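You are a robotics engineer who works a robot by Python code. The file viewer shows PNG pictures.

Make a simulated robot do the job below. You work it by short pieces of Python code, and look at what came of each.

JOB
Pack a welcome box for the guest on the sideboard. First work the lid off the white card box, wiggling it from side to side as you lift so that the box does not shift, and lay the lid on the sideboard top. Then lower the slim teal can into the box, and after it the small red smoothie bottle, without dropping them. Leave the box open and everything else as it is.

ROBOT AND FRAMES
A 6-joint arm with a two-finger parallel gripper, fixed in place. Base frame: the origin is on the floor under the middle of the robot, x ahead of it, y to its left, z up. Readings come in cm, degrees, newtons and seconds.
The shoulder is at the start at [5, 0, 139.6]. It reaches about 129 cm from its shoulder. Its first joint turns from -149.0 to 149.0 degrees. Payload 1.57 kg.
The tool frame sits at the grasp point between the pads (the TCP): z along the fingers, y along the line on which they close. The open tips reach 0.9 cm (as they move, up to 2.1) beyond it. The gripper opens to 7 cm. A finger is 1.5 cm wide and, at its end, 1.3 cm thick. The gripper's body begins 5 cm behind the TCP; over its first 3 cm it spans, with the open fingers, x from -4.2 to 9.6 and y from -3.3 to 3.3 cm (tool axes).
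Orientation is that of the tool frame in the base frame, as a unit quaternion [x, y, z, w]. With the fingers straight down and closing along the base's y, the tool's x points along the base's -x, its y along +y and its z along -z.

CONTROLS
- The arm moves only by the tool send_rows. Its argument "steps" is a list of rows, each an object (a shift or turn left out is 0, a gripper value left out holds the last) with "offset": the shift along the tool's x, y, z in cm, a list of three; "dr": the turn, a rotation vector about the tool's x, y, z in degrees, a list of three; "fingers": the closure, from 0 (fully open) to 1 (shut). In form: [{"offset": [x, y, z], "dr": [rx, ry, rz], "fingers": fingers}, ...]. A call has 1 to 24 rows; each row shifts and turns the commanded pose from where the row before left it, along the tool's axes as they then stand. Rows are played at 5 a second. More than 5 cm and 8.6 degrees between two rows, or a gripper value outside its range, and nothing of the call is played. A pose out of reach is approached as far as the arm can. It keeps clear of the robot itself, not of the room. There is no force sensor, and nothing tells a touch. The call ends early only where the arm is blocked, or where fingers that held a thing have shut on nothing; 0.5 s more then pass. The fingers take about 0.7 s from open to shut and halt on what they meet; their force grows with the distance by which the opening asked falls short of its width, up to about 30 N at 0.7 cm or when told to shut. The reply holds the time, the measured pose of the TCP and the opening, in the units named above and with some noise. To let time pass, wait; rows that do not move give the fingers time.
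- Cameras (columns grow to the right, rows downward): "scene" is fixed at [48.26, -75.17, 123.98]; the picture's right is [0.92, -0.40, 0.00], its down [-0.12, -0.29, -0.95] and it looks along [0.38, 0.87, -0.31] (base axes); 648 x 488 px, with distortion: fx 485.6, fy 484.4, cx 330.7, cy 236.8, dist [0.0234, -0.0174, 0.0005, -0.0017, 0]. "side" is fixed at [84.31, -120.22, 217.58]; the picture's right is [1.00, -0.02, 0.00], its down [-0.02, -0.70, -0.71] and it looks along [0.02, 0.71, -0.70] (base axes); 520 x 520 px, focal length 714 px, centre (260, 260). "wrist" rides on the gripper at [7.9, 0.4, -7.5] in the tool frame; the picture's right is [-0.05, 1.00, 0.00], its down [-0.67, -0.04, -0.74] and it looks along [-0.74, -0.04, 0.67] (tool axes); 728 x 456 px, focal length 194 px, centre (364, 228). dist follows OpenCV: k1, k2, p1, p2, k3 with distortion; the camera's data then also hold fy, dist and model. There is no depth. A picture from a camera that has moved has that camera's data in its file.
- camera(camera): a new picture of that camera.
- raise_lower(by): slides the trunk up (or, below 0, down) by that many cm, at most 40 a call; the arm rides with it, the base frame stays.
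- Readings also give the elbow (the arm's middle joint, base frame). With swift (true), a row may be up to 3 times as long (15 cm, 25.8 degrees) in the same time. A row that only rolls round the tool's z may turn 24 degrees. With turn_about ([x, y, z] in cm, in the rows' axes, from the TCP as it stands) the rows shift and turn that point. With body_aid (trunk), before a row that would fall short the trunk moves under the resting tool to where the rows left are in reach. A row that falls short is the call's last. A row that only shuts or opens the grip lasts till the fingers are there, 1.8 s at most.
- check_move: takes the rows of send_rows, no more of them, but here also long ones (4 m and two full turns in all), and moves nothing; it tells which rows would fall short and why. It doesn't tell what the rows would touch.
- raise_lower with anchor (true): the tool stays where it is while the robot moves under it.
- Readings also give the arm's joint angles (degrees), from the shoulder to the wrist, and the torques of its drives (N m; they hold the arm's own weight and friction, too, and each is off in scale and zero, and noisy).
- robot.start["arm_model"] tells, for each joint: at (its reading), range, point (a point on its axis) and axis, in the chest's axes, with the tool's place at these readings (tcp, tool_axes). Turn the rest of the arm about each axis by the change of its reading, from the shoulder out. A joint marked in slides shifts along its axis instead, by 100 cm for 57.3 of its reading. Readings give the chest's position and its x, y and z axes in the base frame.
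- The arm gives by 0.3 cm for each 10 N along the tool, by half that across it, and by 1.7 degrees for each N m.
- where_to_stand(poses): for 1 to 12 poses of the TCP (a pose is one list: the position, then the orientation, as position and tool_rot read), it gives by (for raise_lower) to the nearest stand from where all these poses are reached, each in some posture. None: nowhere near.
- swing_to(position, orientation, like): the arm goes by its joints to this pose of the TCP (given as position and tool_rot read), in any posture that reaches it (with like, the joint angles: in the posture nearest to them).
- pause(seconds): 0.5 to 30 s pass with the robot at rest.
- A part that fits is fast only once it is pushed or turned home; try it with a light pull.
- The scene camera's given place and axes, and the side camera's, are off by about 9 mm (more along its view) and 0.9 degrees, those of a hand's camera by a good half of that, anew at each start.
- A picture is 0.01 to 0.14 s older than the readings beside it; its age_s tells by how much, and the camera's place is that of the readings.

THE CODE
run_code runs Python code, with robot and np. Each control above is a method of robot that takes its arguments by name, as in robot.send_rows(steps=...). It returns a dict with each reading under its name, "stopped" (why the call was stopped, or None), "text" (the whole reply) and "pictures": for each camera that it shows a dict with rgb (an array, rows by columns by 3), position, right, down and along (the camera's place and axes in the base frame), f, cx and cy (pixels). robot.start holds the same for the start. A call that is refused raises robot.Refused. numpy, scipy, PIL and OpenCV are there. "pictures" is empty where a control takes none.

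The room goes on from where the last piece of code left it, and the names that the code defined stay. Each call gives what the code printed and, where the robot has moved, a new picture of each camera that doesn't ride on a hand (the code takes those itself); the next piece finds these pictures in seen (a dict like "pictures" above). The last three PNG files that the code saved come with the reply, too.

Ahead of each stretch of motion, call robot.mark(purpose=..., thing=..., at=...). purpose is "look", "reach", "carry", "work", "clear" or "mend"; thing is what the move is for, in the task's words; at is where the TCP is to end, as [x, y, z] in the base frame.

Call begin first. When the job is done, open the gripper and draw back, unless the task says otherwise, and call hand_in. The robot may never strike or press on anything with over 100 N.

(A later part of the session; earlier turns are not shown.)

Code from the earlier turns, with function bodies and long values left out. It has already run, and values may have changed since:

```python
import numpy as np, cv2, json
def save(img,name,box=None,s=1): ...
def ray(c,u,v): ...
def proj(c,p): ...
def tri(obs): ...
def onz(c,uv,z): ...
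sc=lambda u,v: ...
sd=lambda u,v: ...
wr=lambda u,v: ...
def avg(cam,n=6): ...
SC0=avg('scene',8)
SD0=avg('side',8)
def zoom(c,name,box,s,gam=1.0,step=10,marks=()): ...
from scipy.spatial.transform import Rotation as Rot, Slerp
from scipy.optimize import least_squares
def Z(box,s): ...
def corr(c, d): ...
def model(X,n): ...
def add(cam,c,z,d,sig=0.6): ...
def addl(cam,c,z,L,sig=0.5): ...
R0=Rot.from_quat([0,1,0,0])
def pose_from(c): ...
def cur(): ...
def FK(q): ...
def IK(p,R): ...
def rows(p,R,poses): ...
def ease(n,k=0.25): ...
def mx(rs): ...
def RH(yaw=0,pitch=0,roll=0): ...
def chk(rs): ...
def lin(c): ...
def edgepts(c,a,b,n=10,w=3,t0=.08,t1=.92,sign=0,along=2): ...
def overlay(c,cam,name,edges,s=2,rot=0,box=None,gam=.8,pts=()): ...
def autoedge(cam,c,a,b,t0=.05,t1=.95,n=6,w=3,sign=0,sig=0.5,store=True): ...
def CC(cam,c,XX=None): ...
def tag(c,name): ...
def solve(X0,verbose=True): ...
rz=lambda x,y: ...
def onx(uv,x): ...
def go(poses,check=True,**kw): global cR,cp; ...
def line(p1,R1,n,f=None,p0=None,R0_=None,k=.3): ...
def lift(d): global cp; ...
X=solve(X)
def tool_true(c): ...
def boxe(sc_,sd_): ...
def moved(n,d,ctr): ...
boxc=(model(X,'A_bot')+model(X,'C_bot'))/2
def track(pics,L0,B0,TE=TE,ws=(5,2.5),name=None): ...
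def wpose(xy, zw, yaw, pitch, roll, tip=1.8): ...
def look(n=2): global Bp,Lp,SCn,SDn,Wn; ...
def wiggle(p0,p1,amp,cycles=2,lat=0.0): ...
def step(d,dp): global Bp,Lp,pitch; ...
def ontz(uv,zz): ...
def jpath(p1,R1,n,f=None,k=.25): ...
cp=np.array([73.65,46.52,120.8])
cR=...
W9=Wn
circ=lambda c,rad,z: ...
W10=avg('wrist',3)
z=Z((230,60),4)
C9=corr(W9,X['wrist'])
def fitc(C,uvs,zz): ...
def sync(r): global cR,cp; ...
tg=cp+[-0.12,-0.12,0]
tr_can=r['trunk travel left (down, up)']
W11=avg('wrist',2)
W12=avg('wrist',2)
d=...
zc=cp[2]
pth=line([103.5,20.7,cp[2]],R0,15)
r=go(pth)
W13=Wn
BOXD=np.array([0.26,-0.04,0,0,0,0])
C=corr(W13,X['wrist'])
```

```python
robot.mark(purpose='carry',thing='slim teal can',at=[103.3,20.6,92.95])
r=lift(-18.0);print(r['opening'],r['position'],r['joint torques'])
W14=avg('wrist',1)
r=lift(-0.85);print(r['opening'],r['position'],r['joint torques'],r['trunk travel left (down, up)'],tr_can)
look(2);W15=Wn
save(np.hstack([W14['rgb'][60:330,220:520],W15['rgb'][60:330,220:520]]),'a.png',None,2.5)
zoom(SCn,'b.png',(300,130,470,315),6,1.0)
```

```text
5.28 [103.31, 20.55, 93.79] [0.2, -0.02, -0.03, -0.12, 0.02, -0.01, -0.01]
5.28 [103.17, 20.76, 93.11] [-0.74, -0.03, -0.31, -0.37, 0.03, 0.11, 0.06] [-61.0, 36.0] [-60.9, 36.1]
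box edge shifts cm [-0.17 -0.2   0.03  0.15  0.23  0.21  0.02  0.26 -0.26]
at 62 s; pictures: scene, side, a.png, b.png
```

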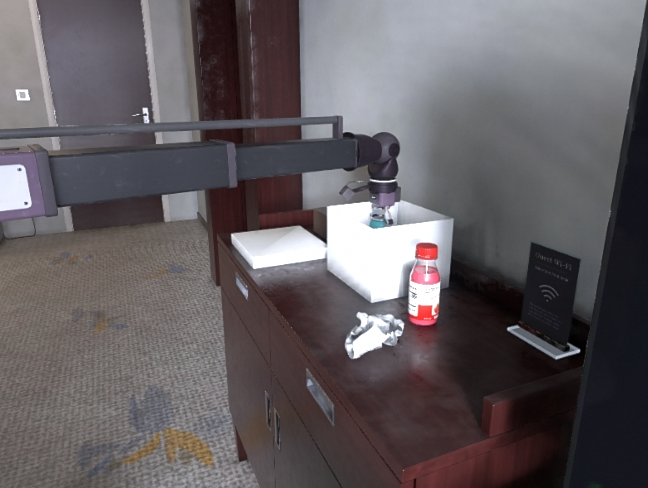

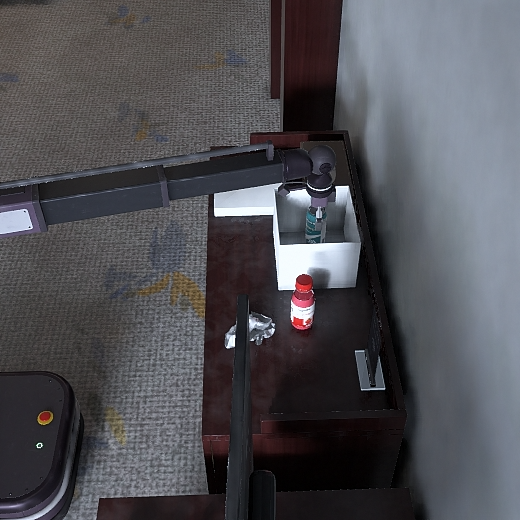

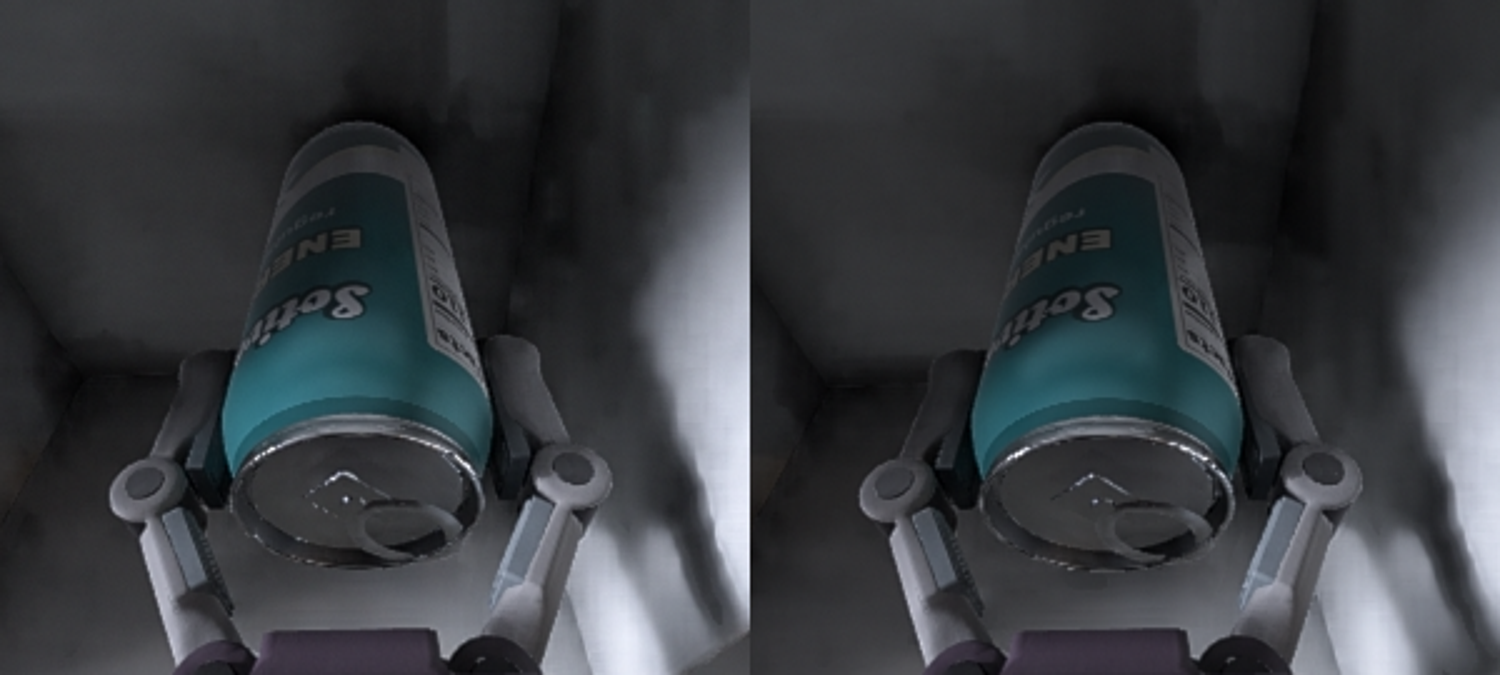

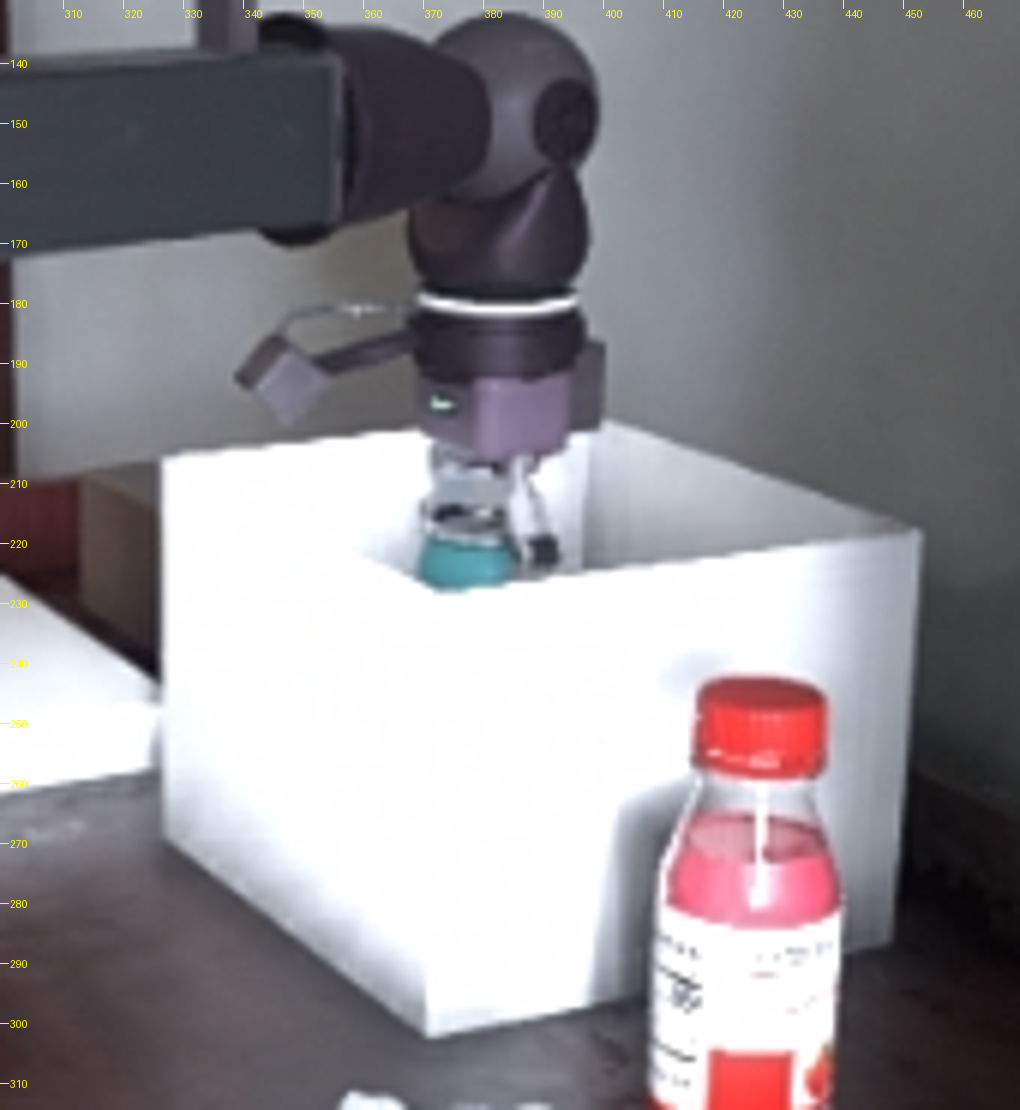

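```python
robot.mark(purpose='clear',thing='slim teal can',at=[103.3,20.6,102.0])
r=go([(cp,cR,0.22),(cp,cR,0.06)]);print(r['opening'],r['position'])
assert r['opening']>6.3
W16=avg('wrist',1)
r=lift(9.2)
W17=avg('wrist',1)
zc=cp[2];sync(r);cp[2]=zc
robot.mark(purpose='reach',thing='small red smoothie bottle',at=[97.75,-5.6,96.6])
r=go(line([97.75,-5.6,cp[2]],R0,9,f=0.16));print(r['text'])
look(3);W18=Wn
print(pose_from(W18)[0])
save(np.hstack([W16['rgb'][30:330,220:520],W17['rgb'][30:330,220:520]]),'a.png',None,2.5)
C=corr(W18,X['wrist'])
zoom(W18,'b.png',(260,60,470,260),6,.8,step=20,marks=[proj(C,q) for q in circ(pose_from(W18)[0],1.87,97.0)])
```

```text
6.49 [103.27, 20.69, 92.79]
time_s: 66.7
position: [97.66, -5.53, 102.15]
tool_rot: [0.001, 1.0, 0.0, 0.001]
opening: 5.84
joint angles: [3.4, 0.0, 12.9, 12.8, 0.0, -89.9, -3.5]
joint torques: [-0.25, -0.03, -0.3, -0.24, -0.09, -0.06, 0.04]
elbow: [87.53, -5.03, 120.7]
joints allow a turn about the tool's z of: [170.0, -160.0]
trunk travel left (down, up): [-70.2, 26.8]
chest position: [-0.01, -0.04, 120.8]
chest axes: [[1.0, 0.0, 0.0], [0.0, 1.0, 0.0], [0.0, 0.0, 1.0]]
box edge shifts cm [-0.17 -0.2   0.02  0.16  0.23  0.21  0.02  0.27 -0.26]
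[ 97.69060566  -5.33886146 102.10954123]
at 67 s; pictures: scene, side, a.png, b.png
```

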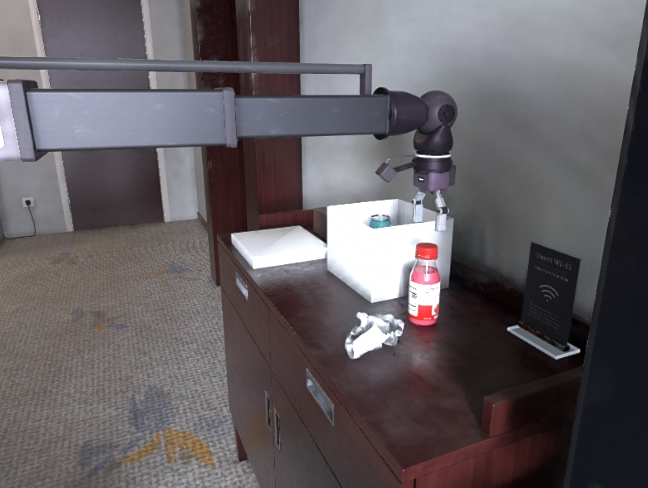

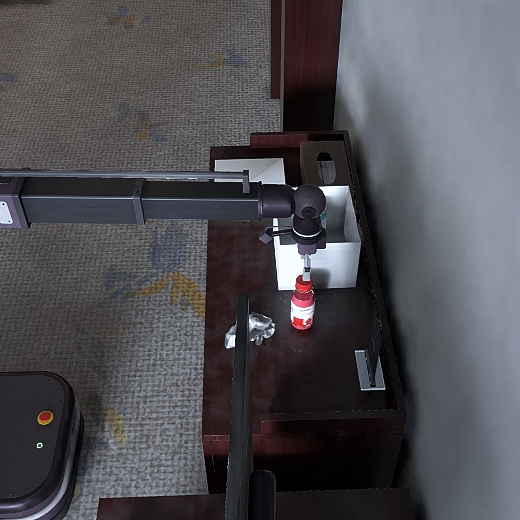

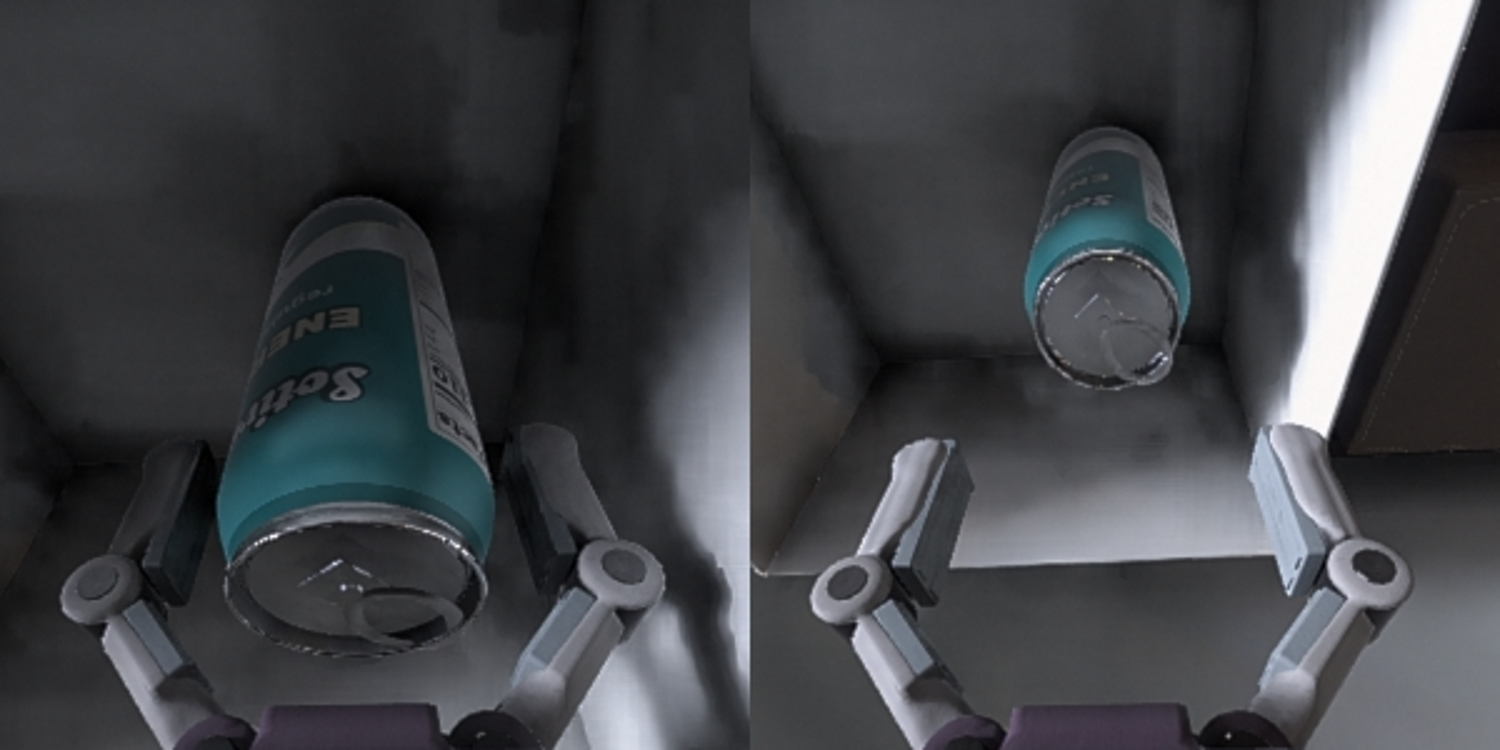

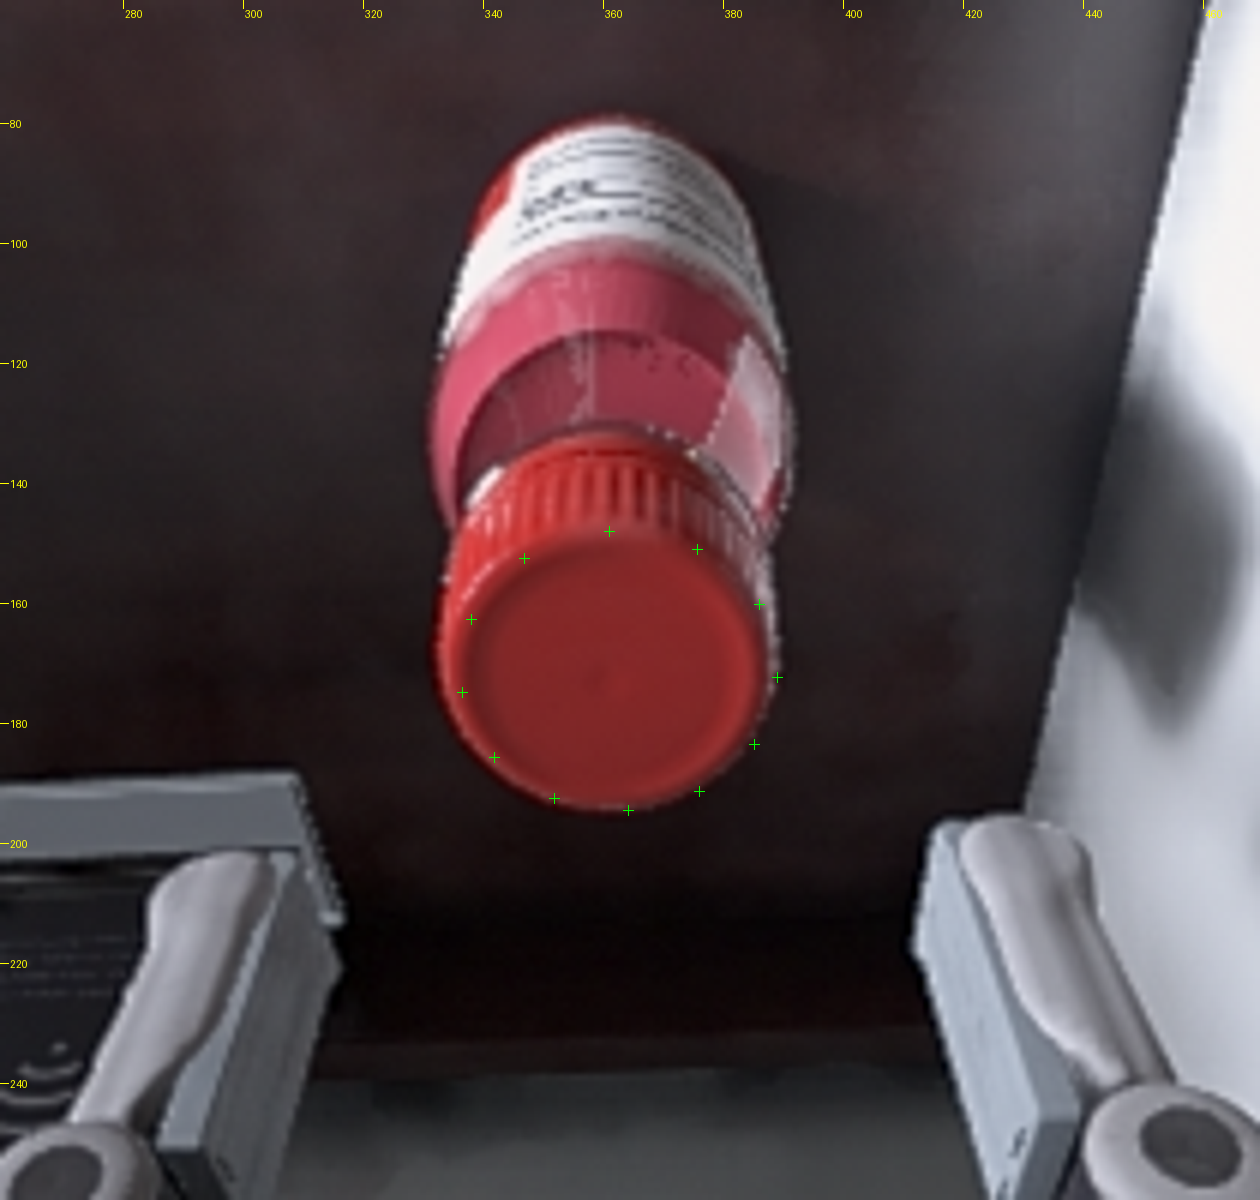

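```python
robot.mark(purpose='reach',thing='small red smoothie bottle',at=[97.7,-5.7,96.5])
r=lift(-5.65)
tg=cp+[-0.03,-0.13,0]
r=go([(tg,cR,0.32),(tg,cR,0.55),(tg,cR,0.55)]);print(r['opening'],r['position'],r['trunk travel left (down, up)'])
zbot=cp[2];tr_bot=r['trunk travel left (down, up)']
look(2);W19=Wn
zoom(W19,'a.png',(250,80,480,320),4,.8,step=20)
zoom(SCn,'b.png',(380,190,480,335),7,1.0)
```

```text
4.05 [97.69, -5.76, 96.49] [-64.6, 32.4]
box edge shifts cm [-0.17 -0.2   0.02  0.15  0.23  0.21  0.02  0.27 -0.26]
at 69 s; pictures: scene, side, a.png, b.png
```

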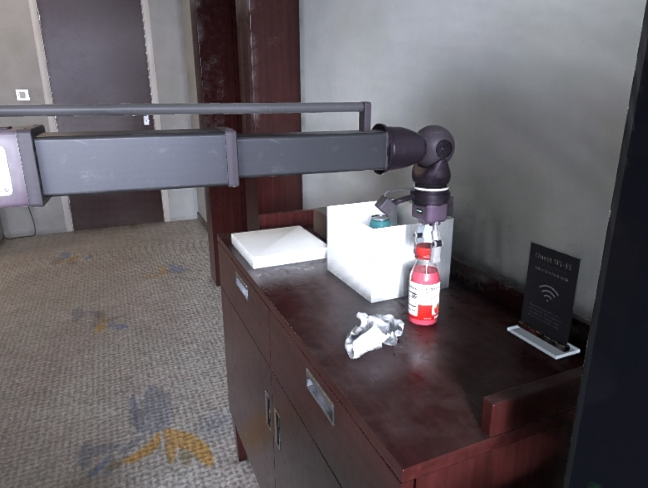

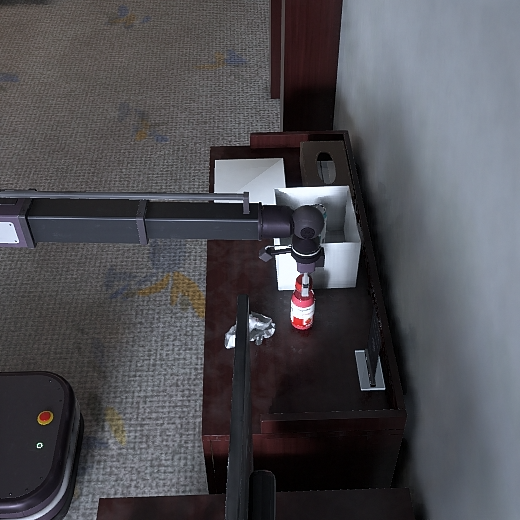

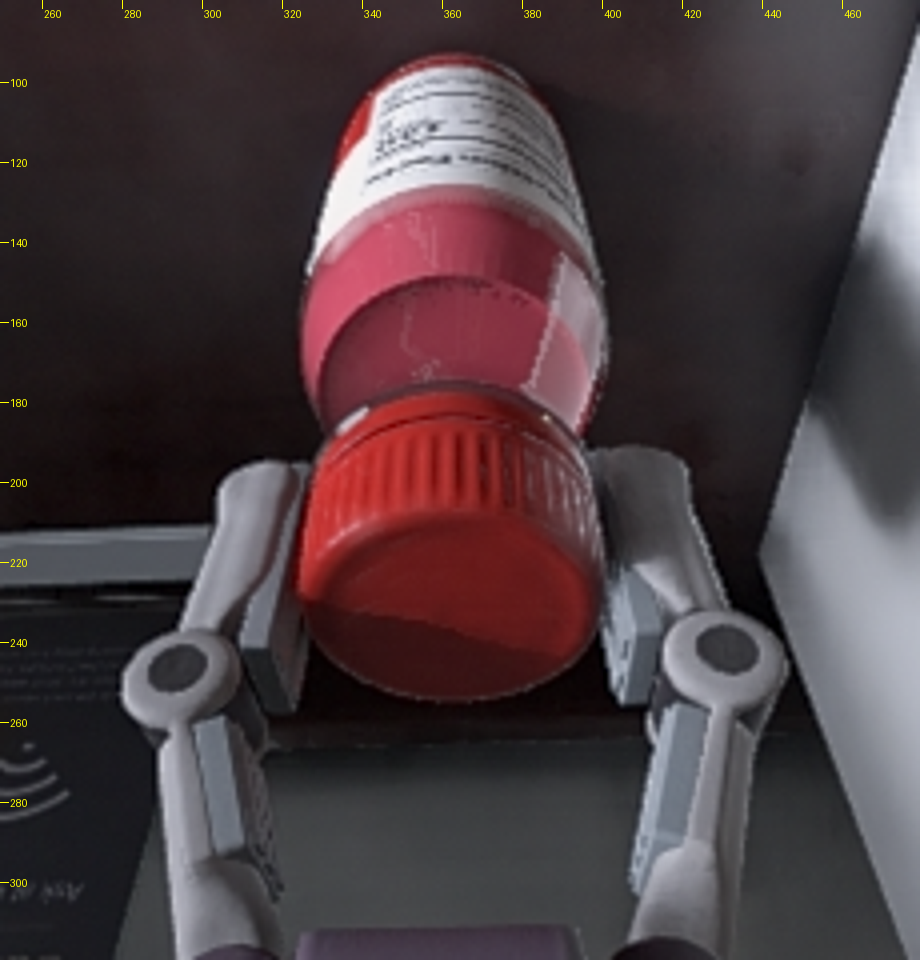

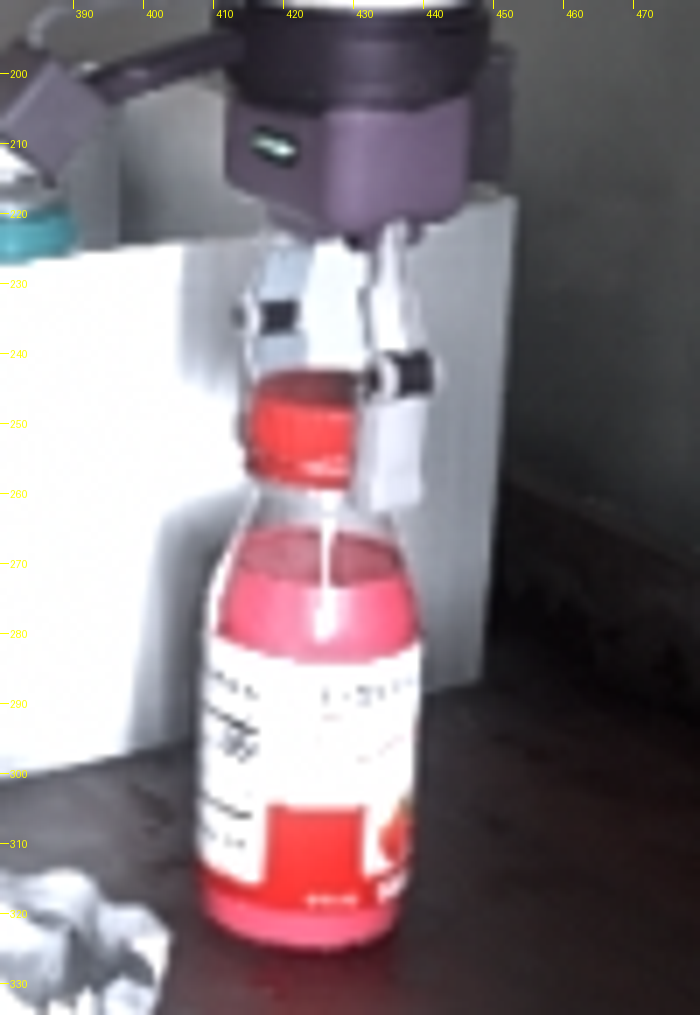

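```python
robot.mark(purpose='carry',thing='small red smoothie bottle',at=[103.3,12.1,96.7])
r=lift(19.0);print(r['opening'],r['position'])
assert 3.8<r['opening']<4.3
W20=avg('wrist',1)
def capend(c):
    a=c['rgb'][200:290,355:370].mean(1);m=(a[:,0]>1.6*a[:,1])&(a[:,0]>50);return 200+np.argmin(m)
print(capend(W19),capend(W20))
assert abs(capend(W19)-capend(W20))<=4
zc=cp[2];sync(r);cp[2]=zc
r=go(line([103.35,12.1,cp[2]],R0,9));print(r['opening'],r['position'])
look(2);W21=Wn
zoom(W21,'a.png',(180,0,560,330),3,.8,step=20)
```

```text
4.05 [97.56, -5.58, 115.5]
238 254
Traceback (most recent call last):
  File "code33", line 9, in <module>
    assert abs(capend(W19)-capend(W20))<=4
           ^^^^^^^^^^^^^^^^^^^^^^^^^^^^^^^
AssertionError
at 72 s; pictures: scene, side
```

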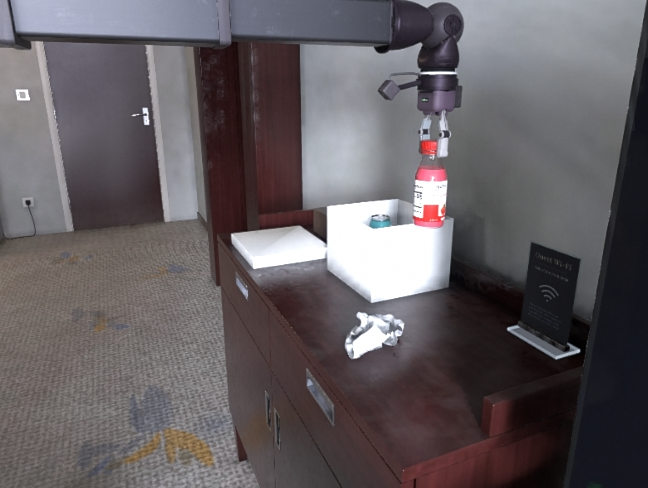

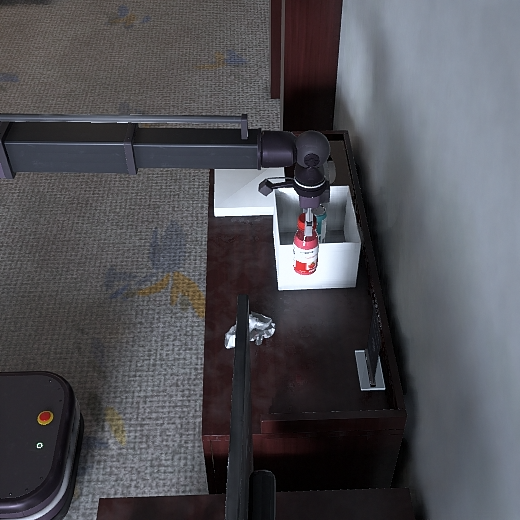

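```python
save(np.hstack([W19['rgb'][80:320,250:480],W20['rgb'][80:320,250:480]]),'a.png',None,3)
```

```text
at 72 s; pictures: a.png
```

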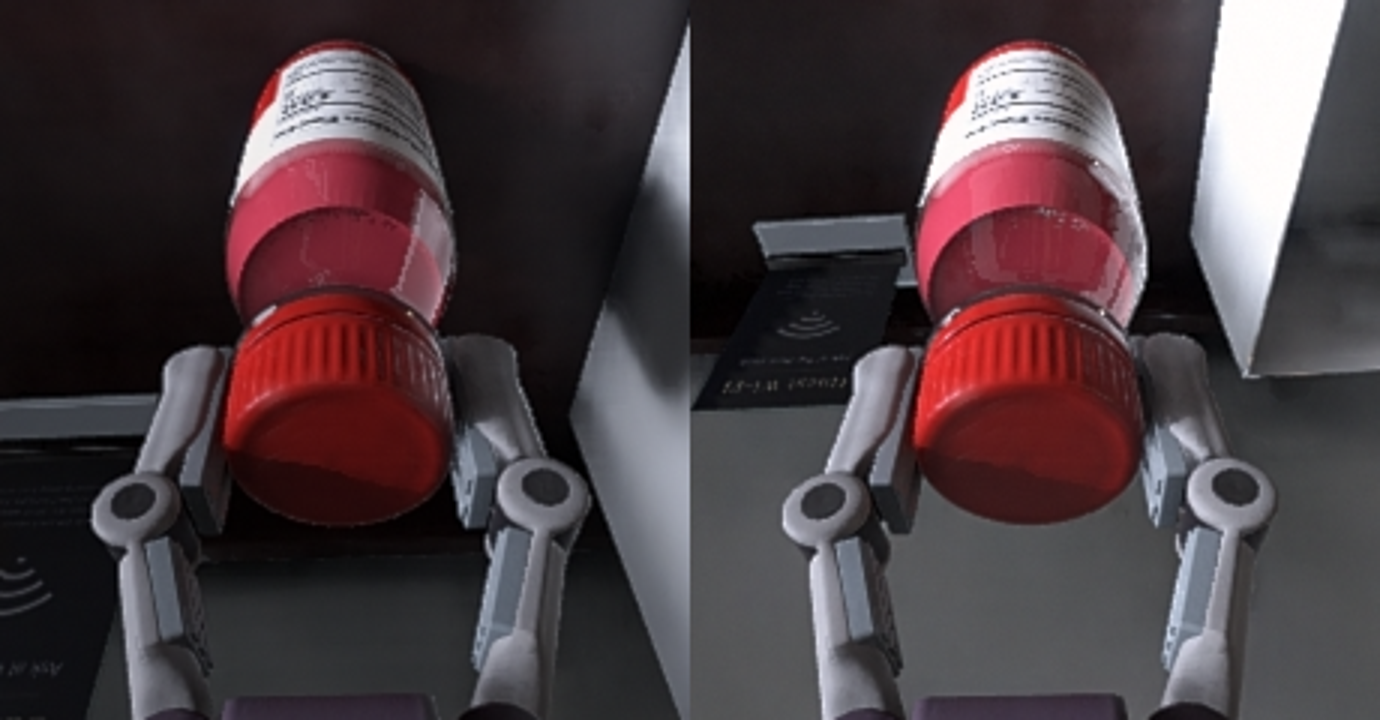

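```python
robot.mark(purpose='carry',thing='small red smoothie bottle',at=[103.3,12.1,96.7])
zc=cp[2];sync(r);cp[2]=zc
r=go(line([103.35,12.1,cp[2]],R0,9));print(r['opening'],r['position'])
assert np.linalg.norm(np.array(r['position'])-cp)<0.6 and 3.8<r['opening']<4.3
W21=avg('wrist',1)
r=lift(-18.0);print(r['opening'],r['position'])
assert not r['stopped']
r=lift(-0.85);print(r['opening'],r['position'],r['trunk travel left (down, up)'],tr_bot)
look(2);W22=Wn
save(np.hstack([W21['rgb'][30:330,220:560],W22['rgb'][30:330,220:560]]),'a.png',None,2.2)
zoom(SCn,'b.png',(300,130,470,315),6,1.0)
```

```text
4.05 [103.54, 12.11, 115.45]
4.05 [103.56, 12.04, 97.47]
4.05 [103.44, 12.13, 96.88] [-64.7, 32.3] [-64.6, 32.4]
box edge shifts cm [-0.17 -0.19  0.03  0.16  0.23  0.21  0.01  0.26 -0.26]
at 77 s; pictures: scene, side, a.png, b.png
```

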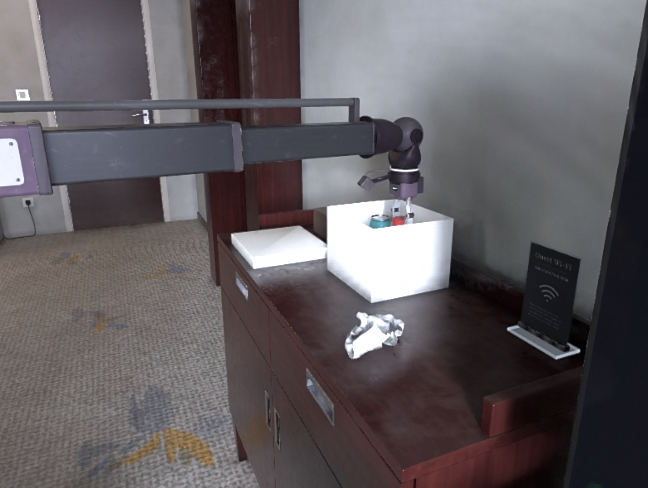

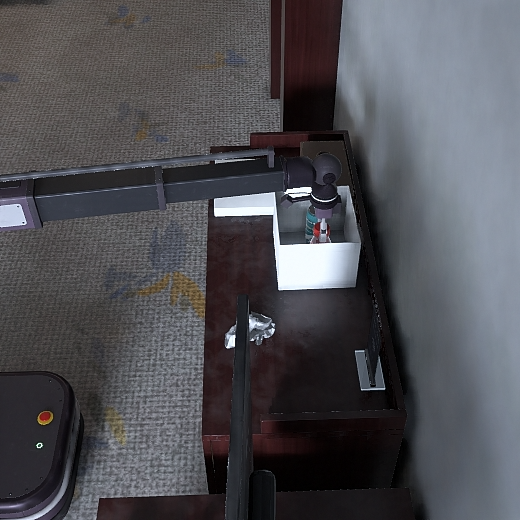

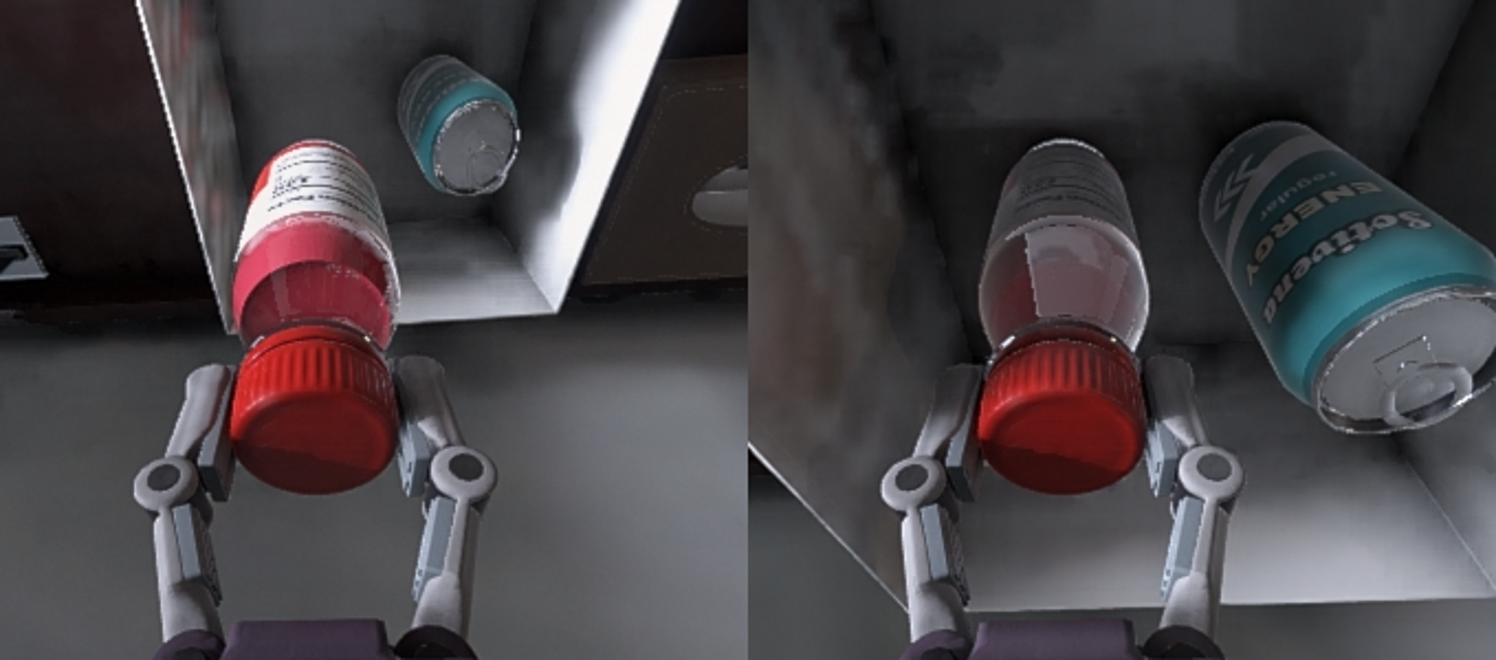

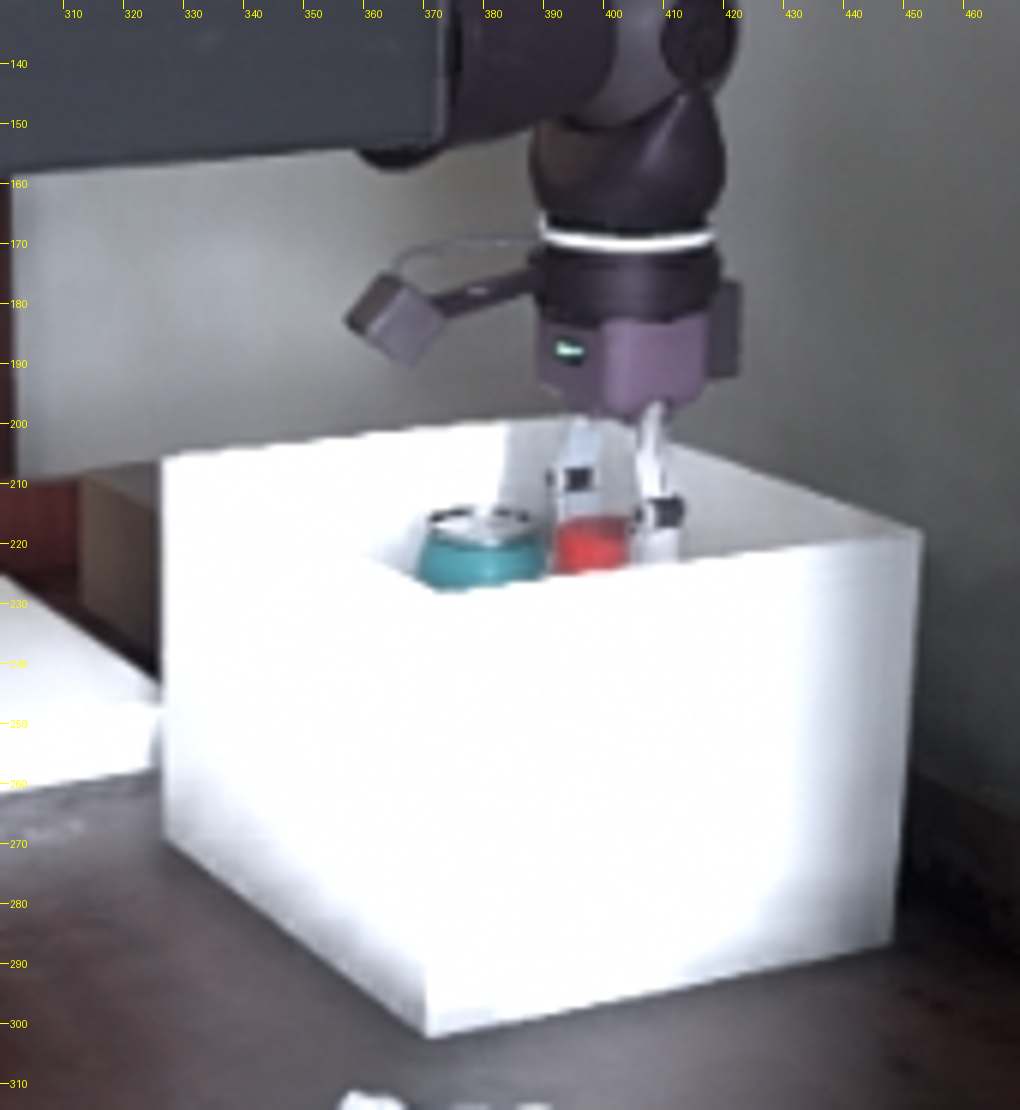

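```python
robot.mark(purpose='clear',thing='small red smoothie bottle',at=[86,12.1,115.5])
r=go([(cp,cR,0.39),(cp,cR,0.22)]);print(r['opening'],r['position'])
assert r['opening']>5.2
r=lift(19.0)
W23=avg('wrist',1)
zc=cp[2];sync(r);cp[2]=zc
r=go(line([86,12.1,cp[2]],R0,7,f=0.0));print(r['text'])
look(3)
save(W23['rgb'],'a.png',None,2)
save(np.hstack([SD0['rgb'][110:440,180:420],SDn['rgb'][110:440,180:420]]),'b.png',None,3)
save(np.vstack([SC0['rgb'][170:400,200:600],SCn['rgb'][170:400,200:600]]),'c.png',None,3)
```

```text
5.44 [103.44, 12.09, 96.55]
!!! time_s: 81.8
position: [94.17, 12.04, 115.64]
tool_rot: [0.0, 1.0, -0.003, 0.001]
opening: 6.98
joint angles: [-7.8, 0.0, 12.1, 12.0, -0.3, -89.9, 7.9]
joint torques: [0.15, -0.06, -0.4, -0.29, 0.04, -0.12, 0.0]
elbow: [84.07, 10.66, 134.22]
out of reach, approached as far as the arm can: row 4 (row 4: the arm can't take that pose from this posture; short by 1.2 cm and 0.0 degrees)
joints allow a turn about the tool's z of: [160.0, -180.0]
trunk travel left (down, up): [-83.7, 13.3]
chest position: [0.02, -0.02, 134.31]
chest axes: [[1.0, 0.0, -0.0003], [0.0, 1.0, 0.0], [0.0003, 0.0, 1.0]]
time_s: 81.8
position: [94.17, 12.04, 115.64]
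tool_rot: [0.0, 1.0, -0.003, 0.001]
opening: 6.98
joint angles: [-7.8, 0.0, 12.1, 12.0, -0.3, -89.9, 7.9]
joint torques: [0.15, -0.06, -0.4, -0.29, 0.04, -0.12, 0.0]
elbow: [84.07, 10.66, 134.22]
out of reach, approached as far as the arm can: row 4 (row 4: the arm can't take that pose from this posture; short by 1.2 cm and 0.0 degrees)
joints allow a turn about the tool's z of: [160.0, -180.0]
trunk travel left (down, up): [-83.7, 13.3]
chest position: [0.02, -0.02, 134.31]
chest axes: [[1.0, 0.0, -0.0003], [0.0, 1.0, 0.0], [0.0003, 0.0, 1.0]]
box edge shifts cm [-0.17 -0.19  0.02  0.16  0.23  0.21  0.01  0.26 -0.26]
at 82 s; pictures: scene, side, a.png, b.png, c.png
```

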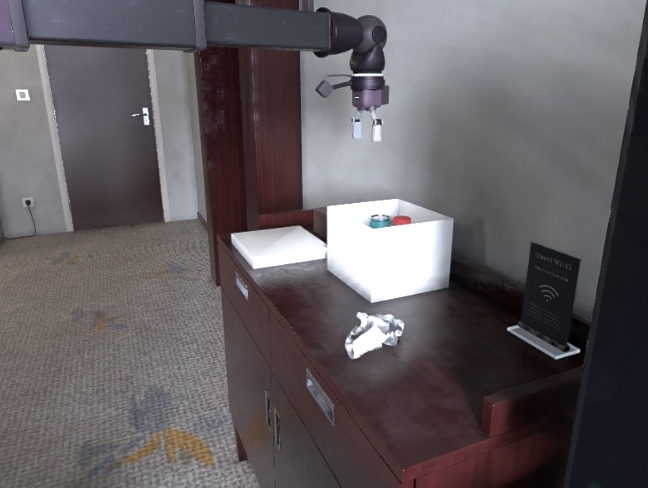

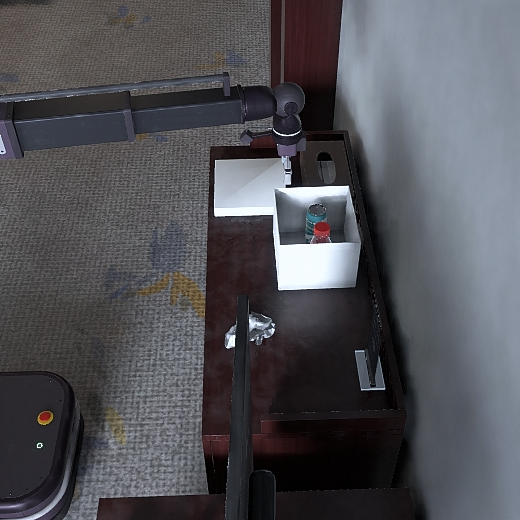

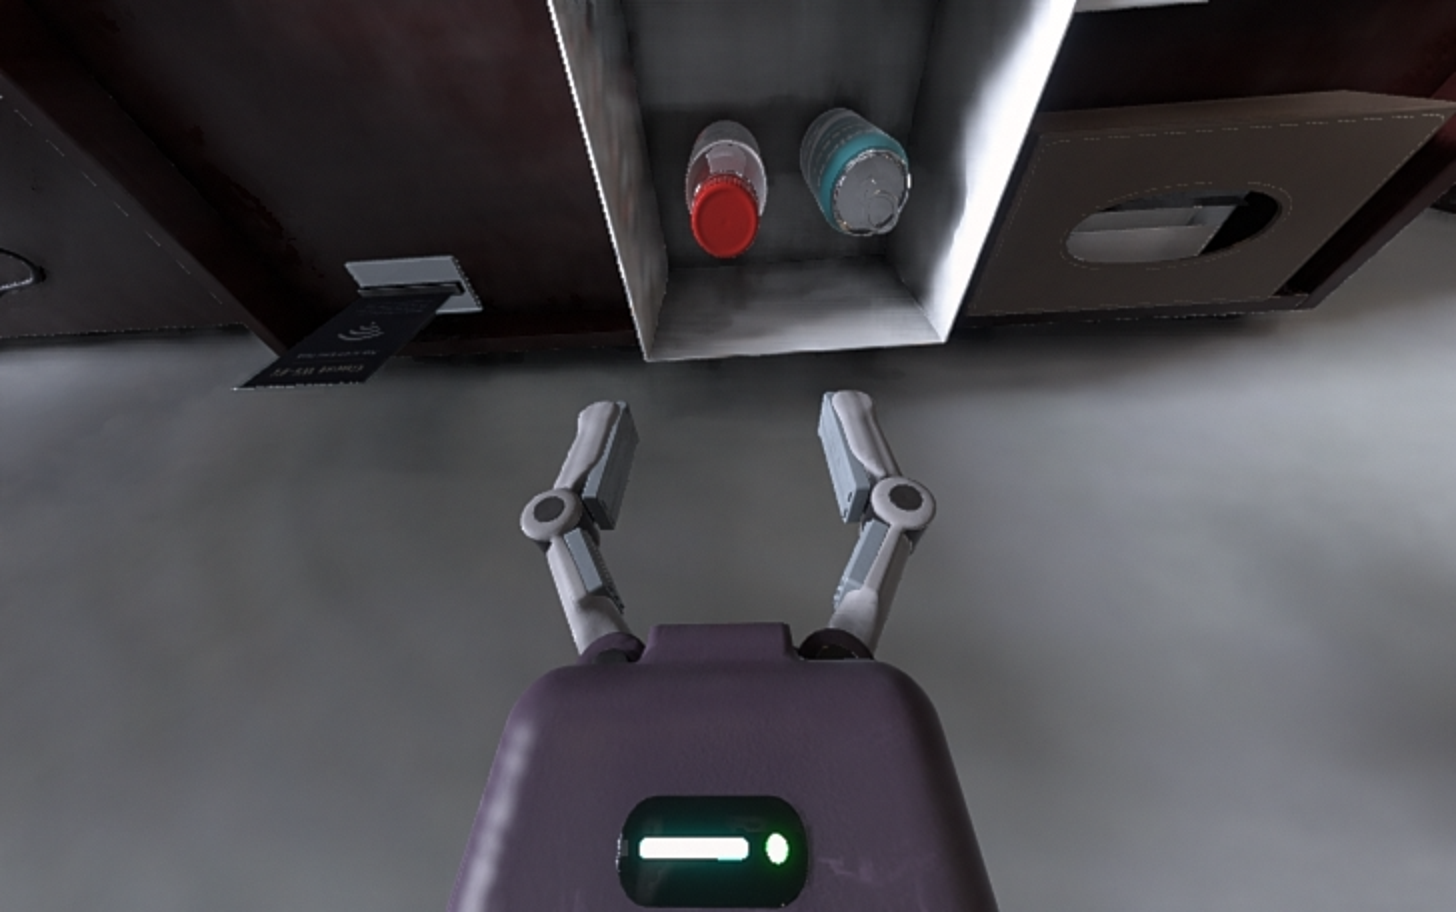

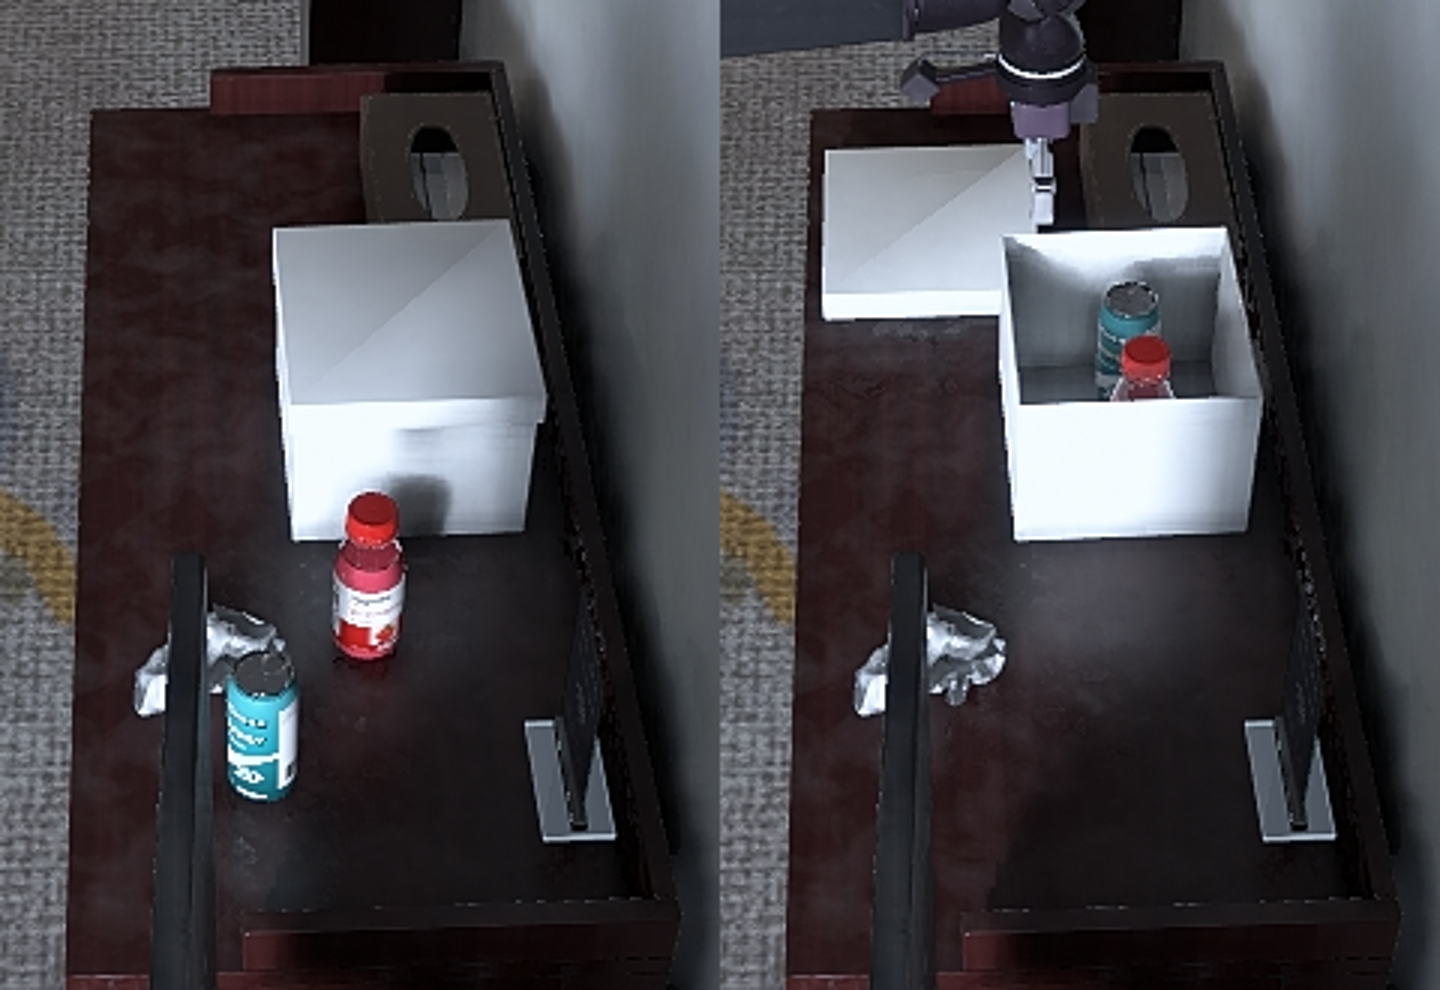

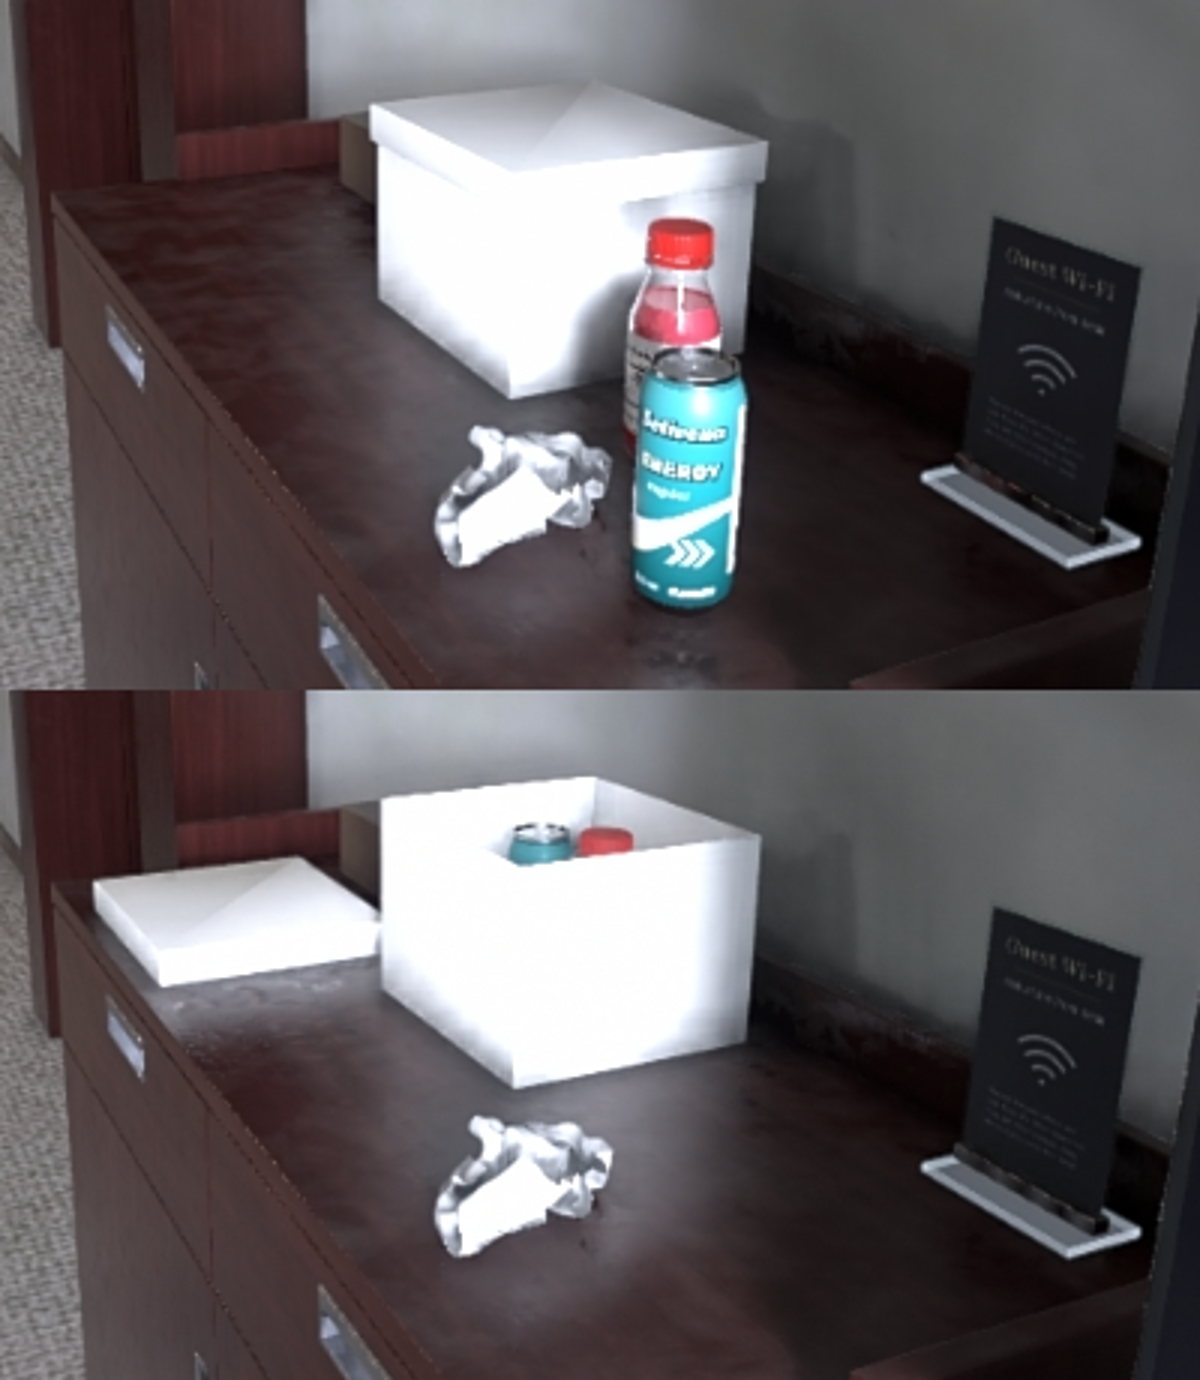

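Request:
hand_in()

```text
Handed in.
```

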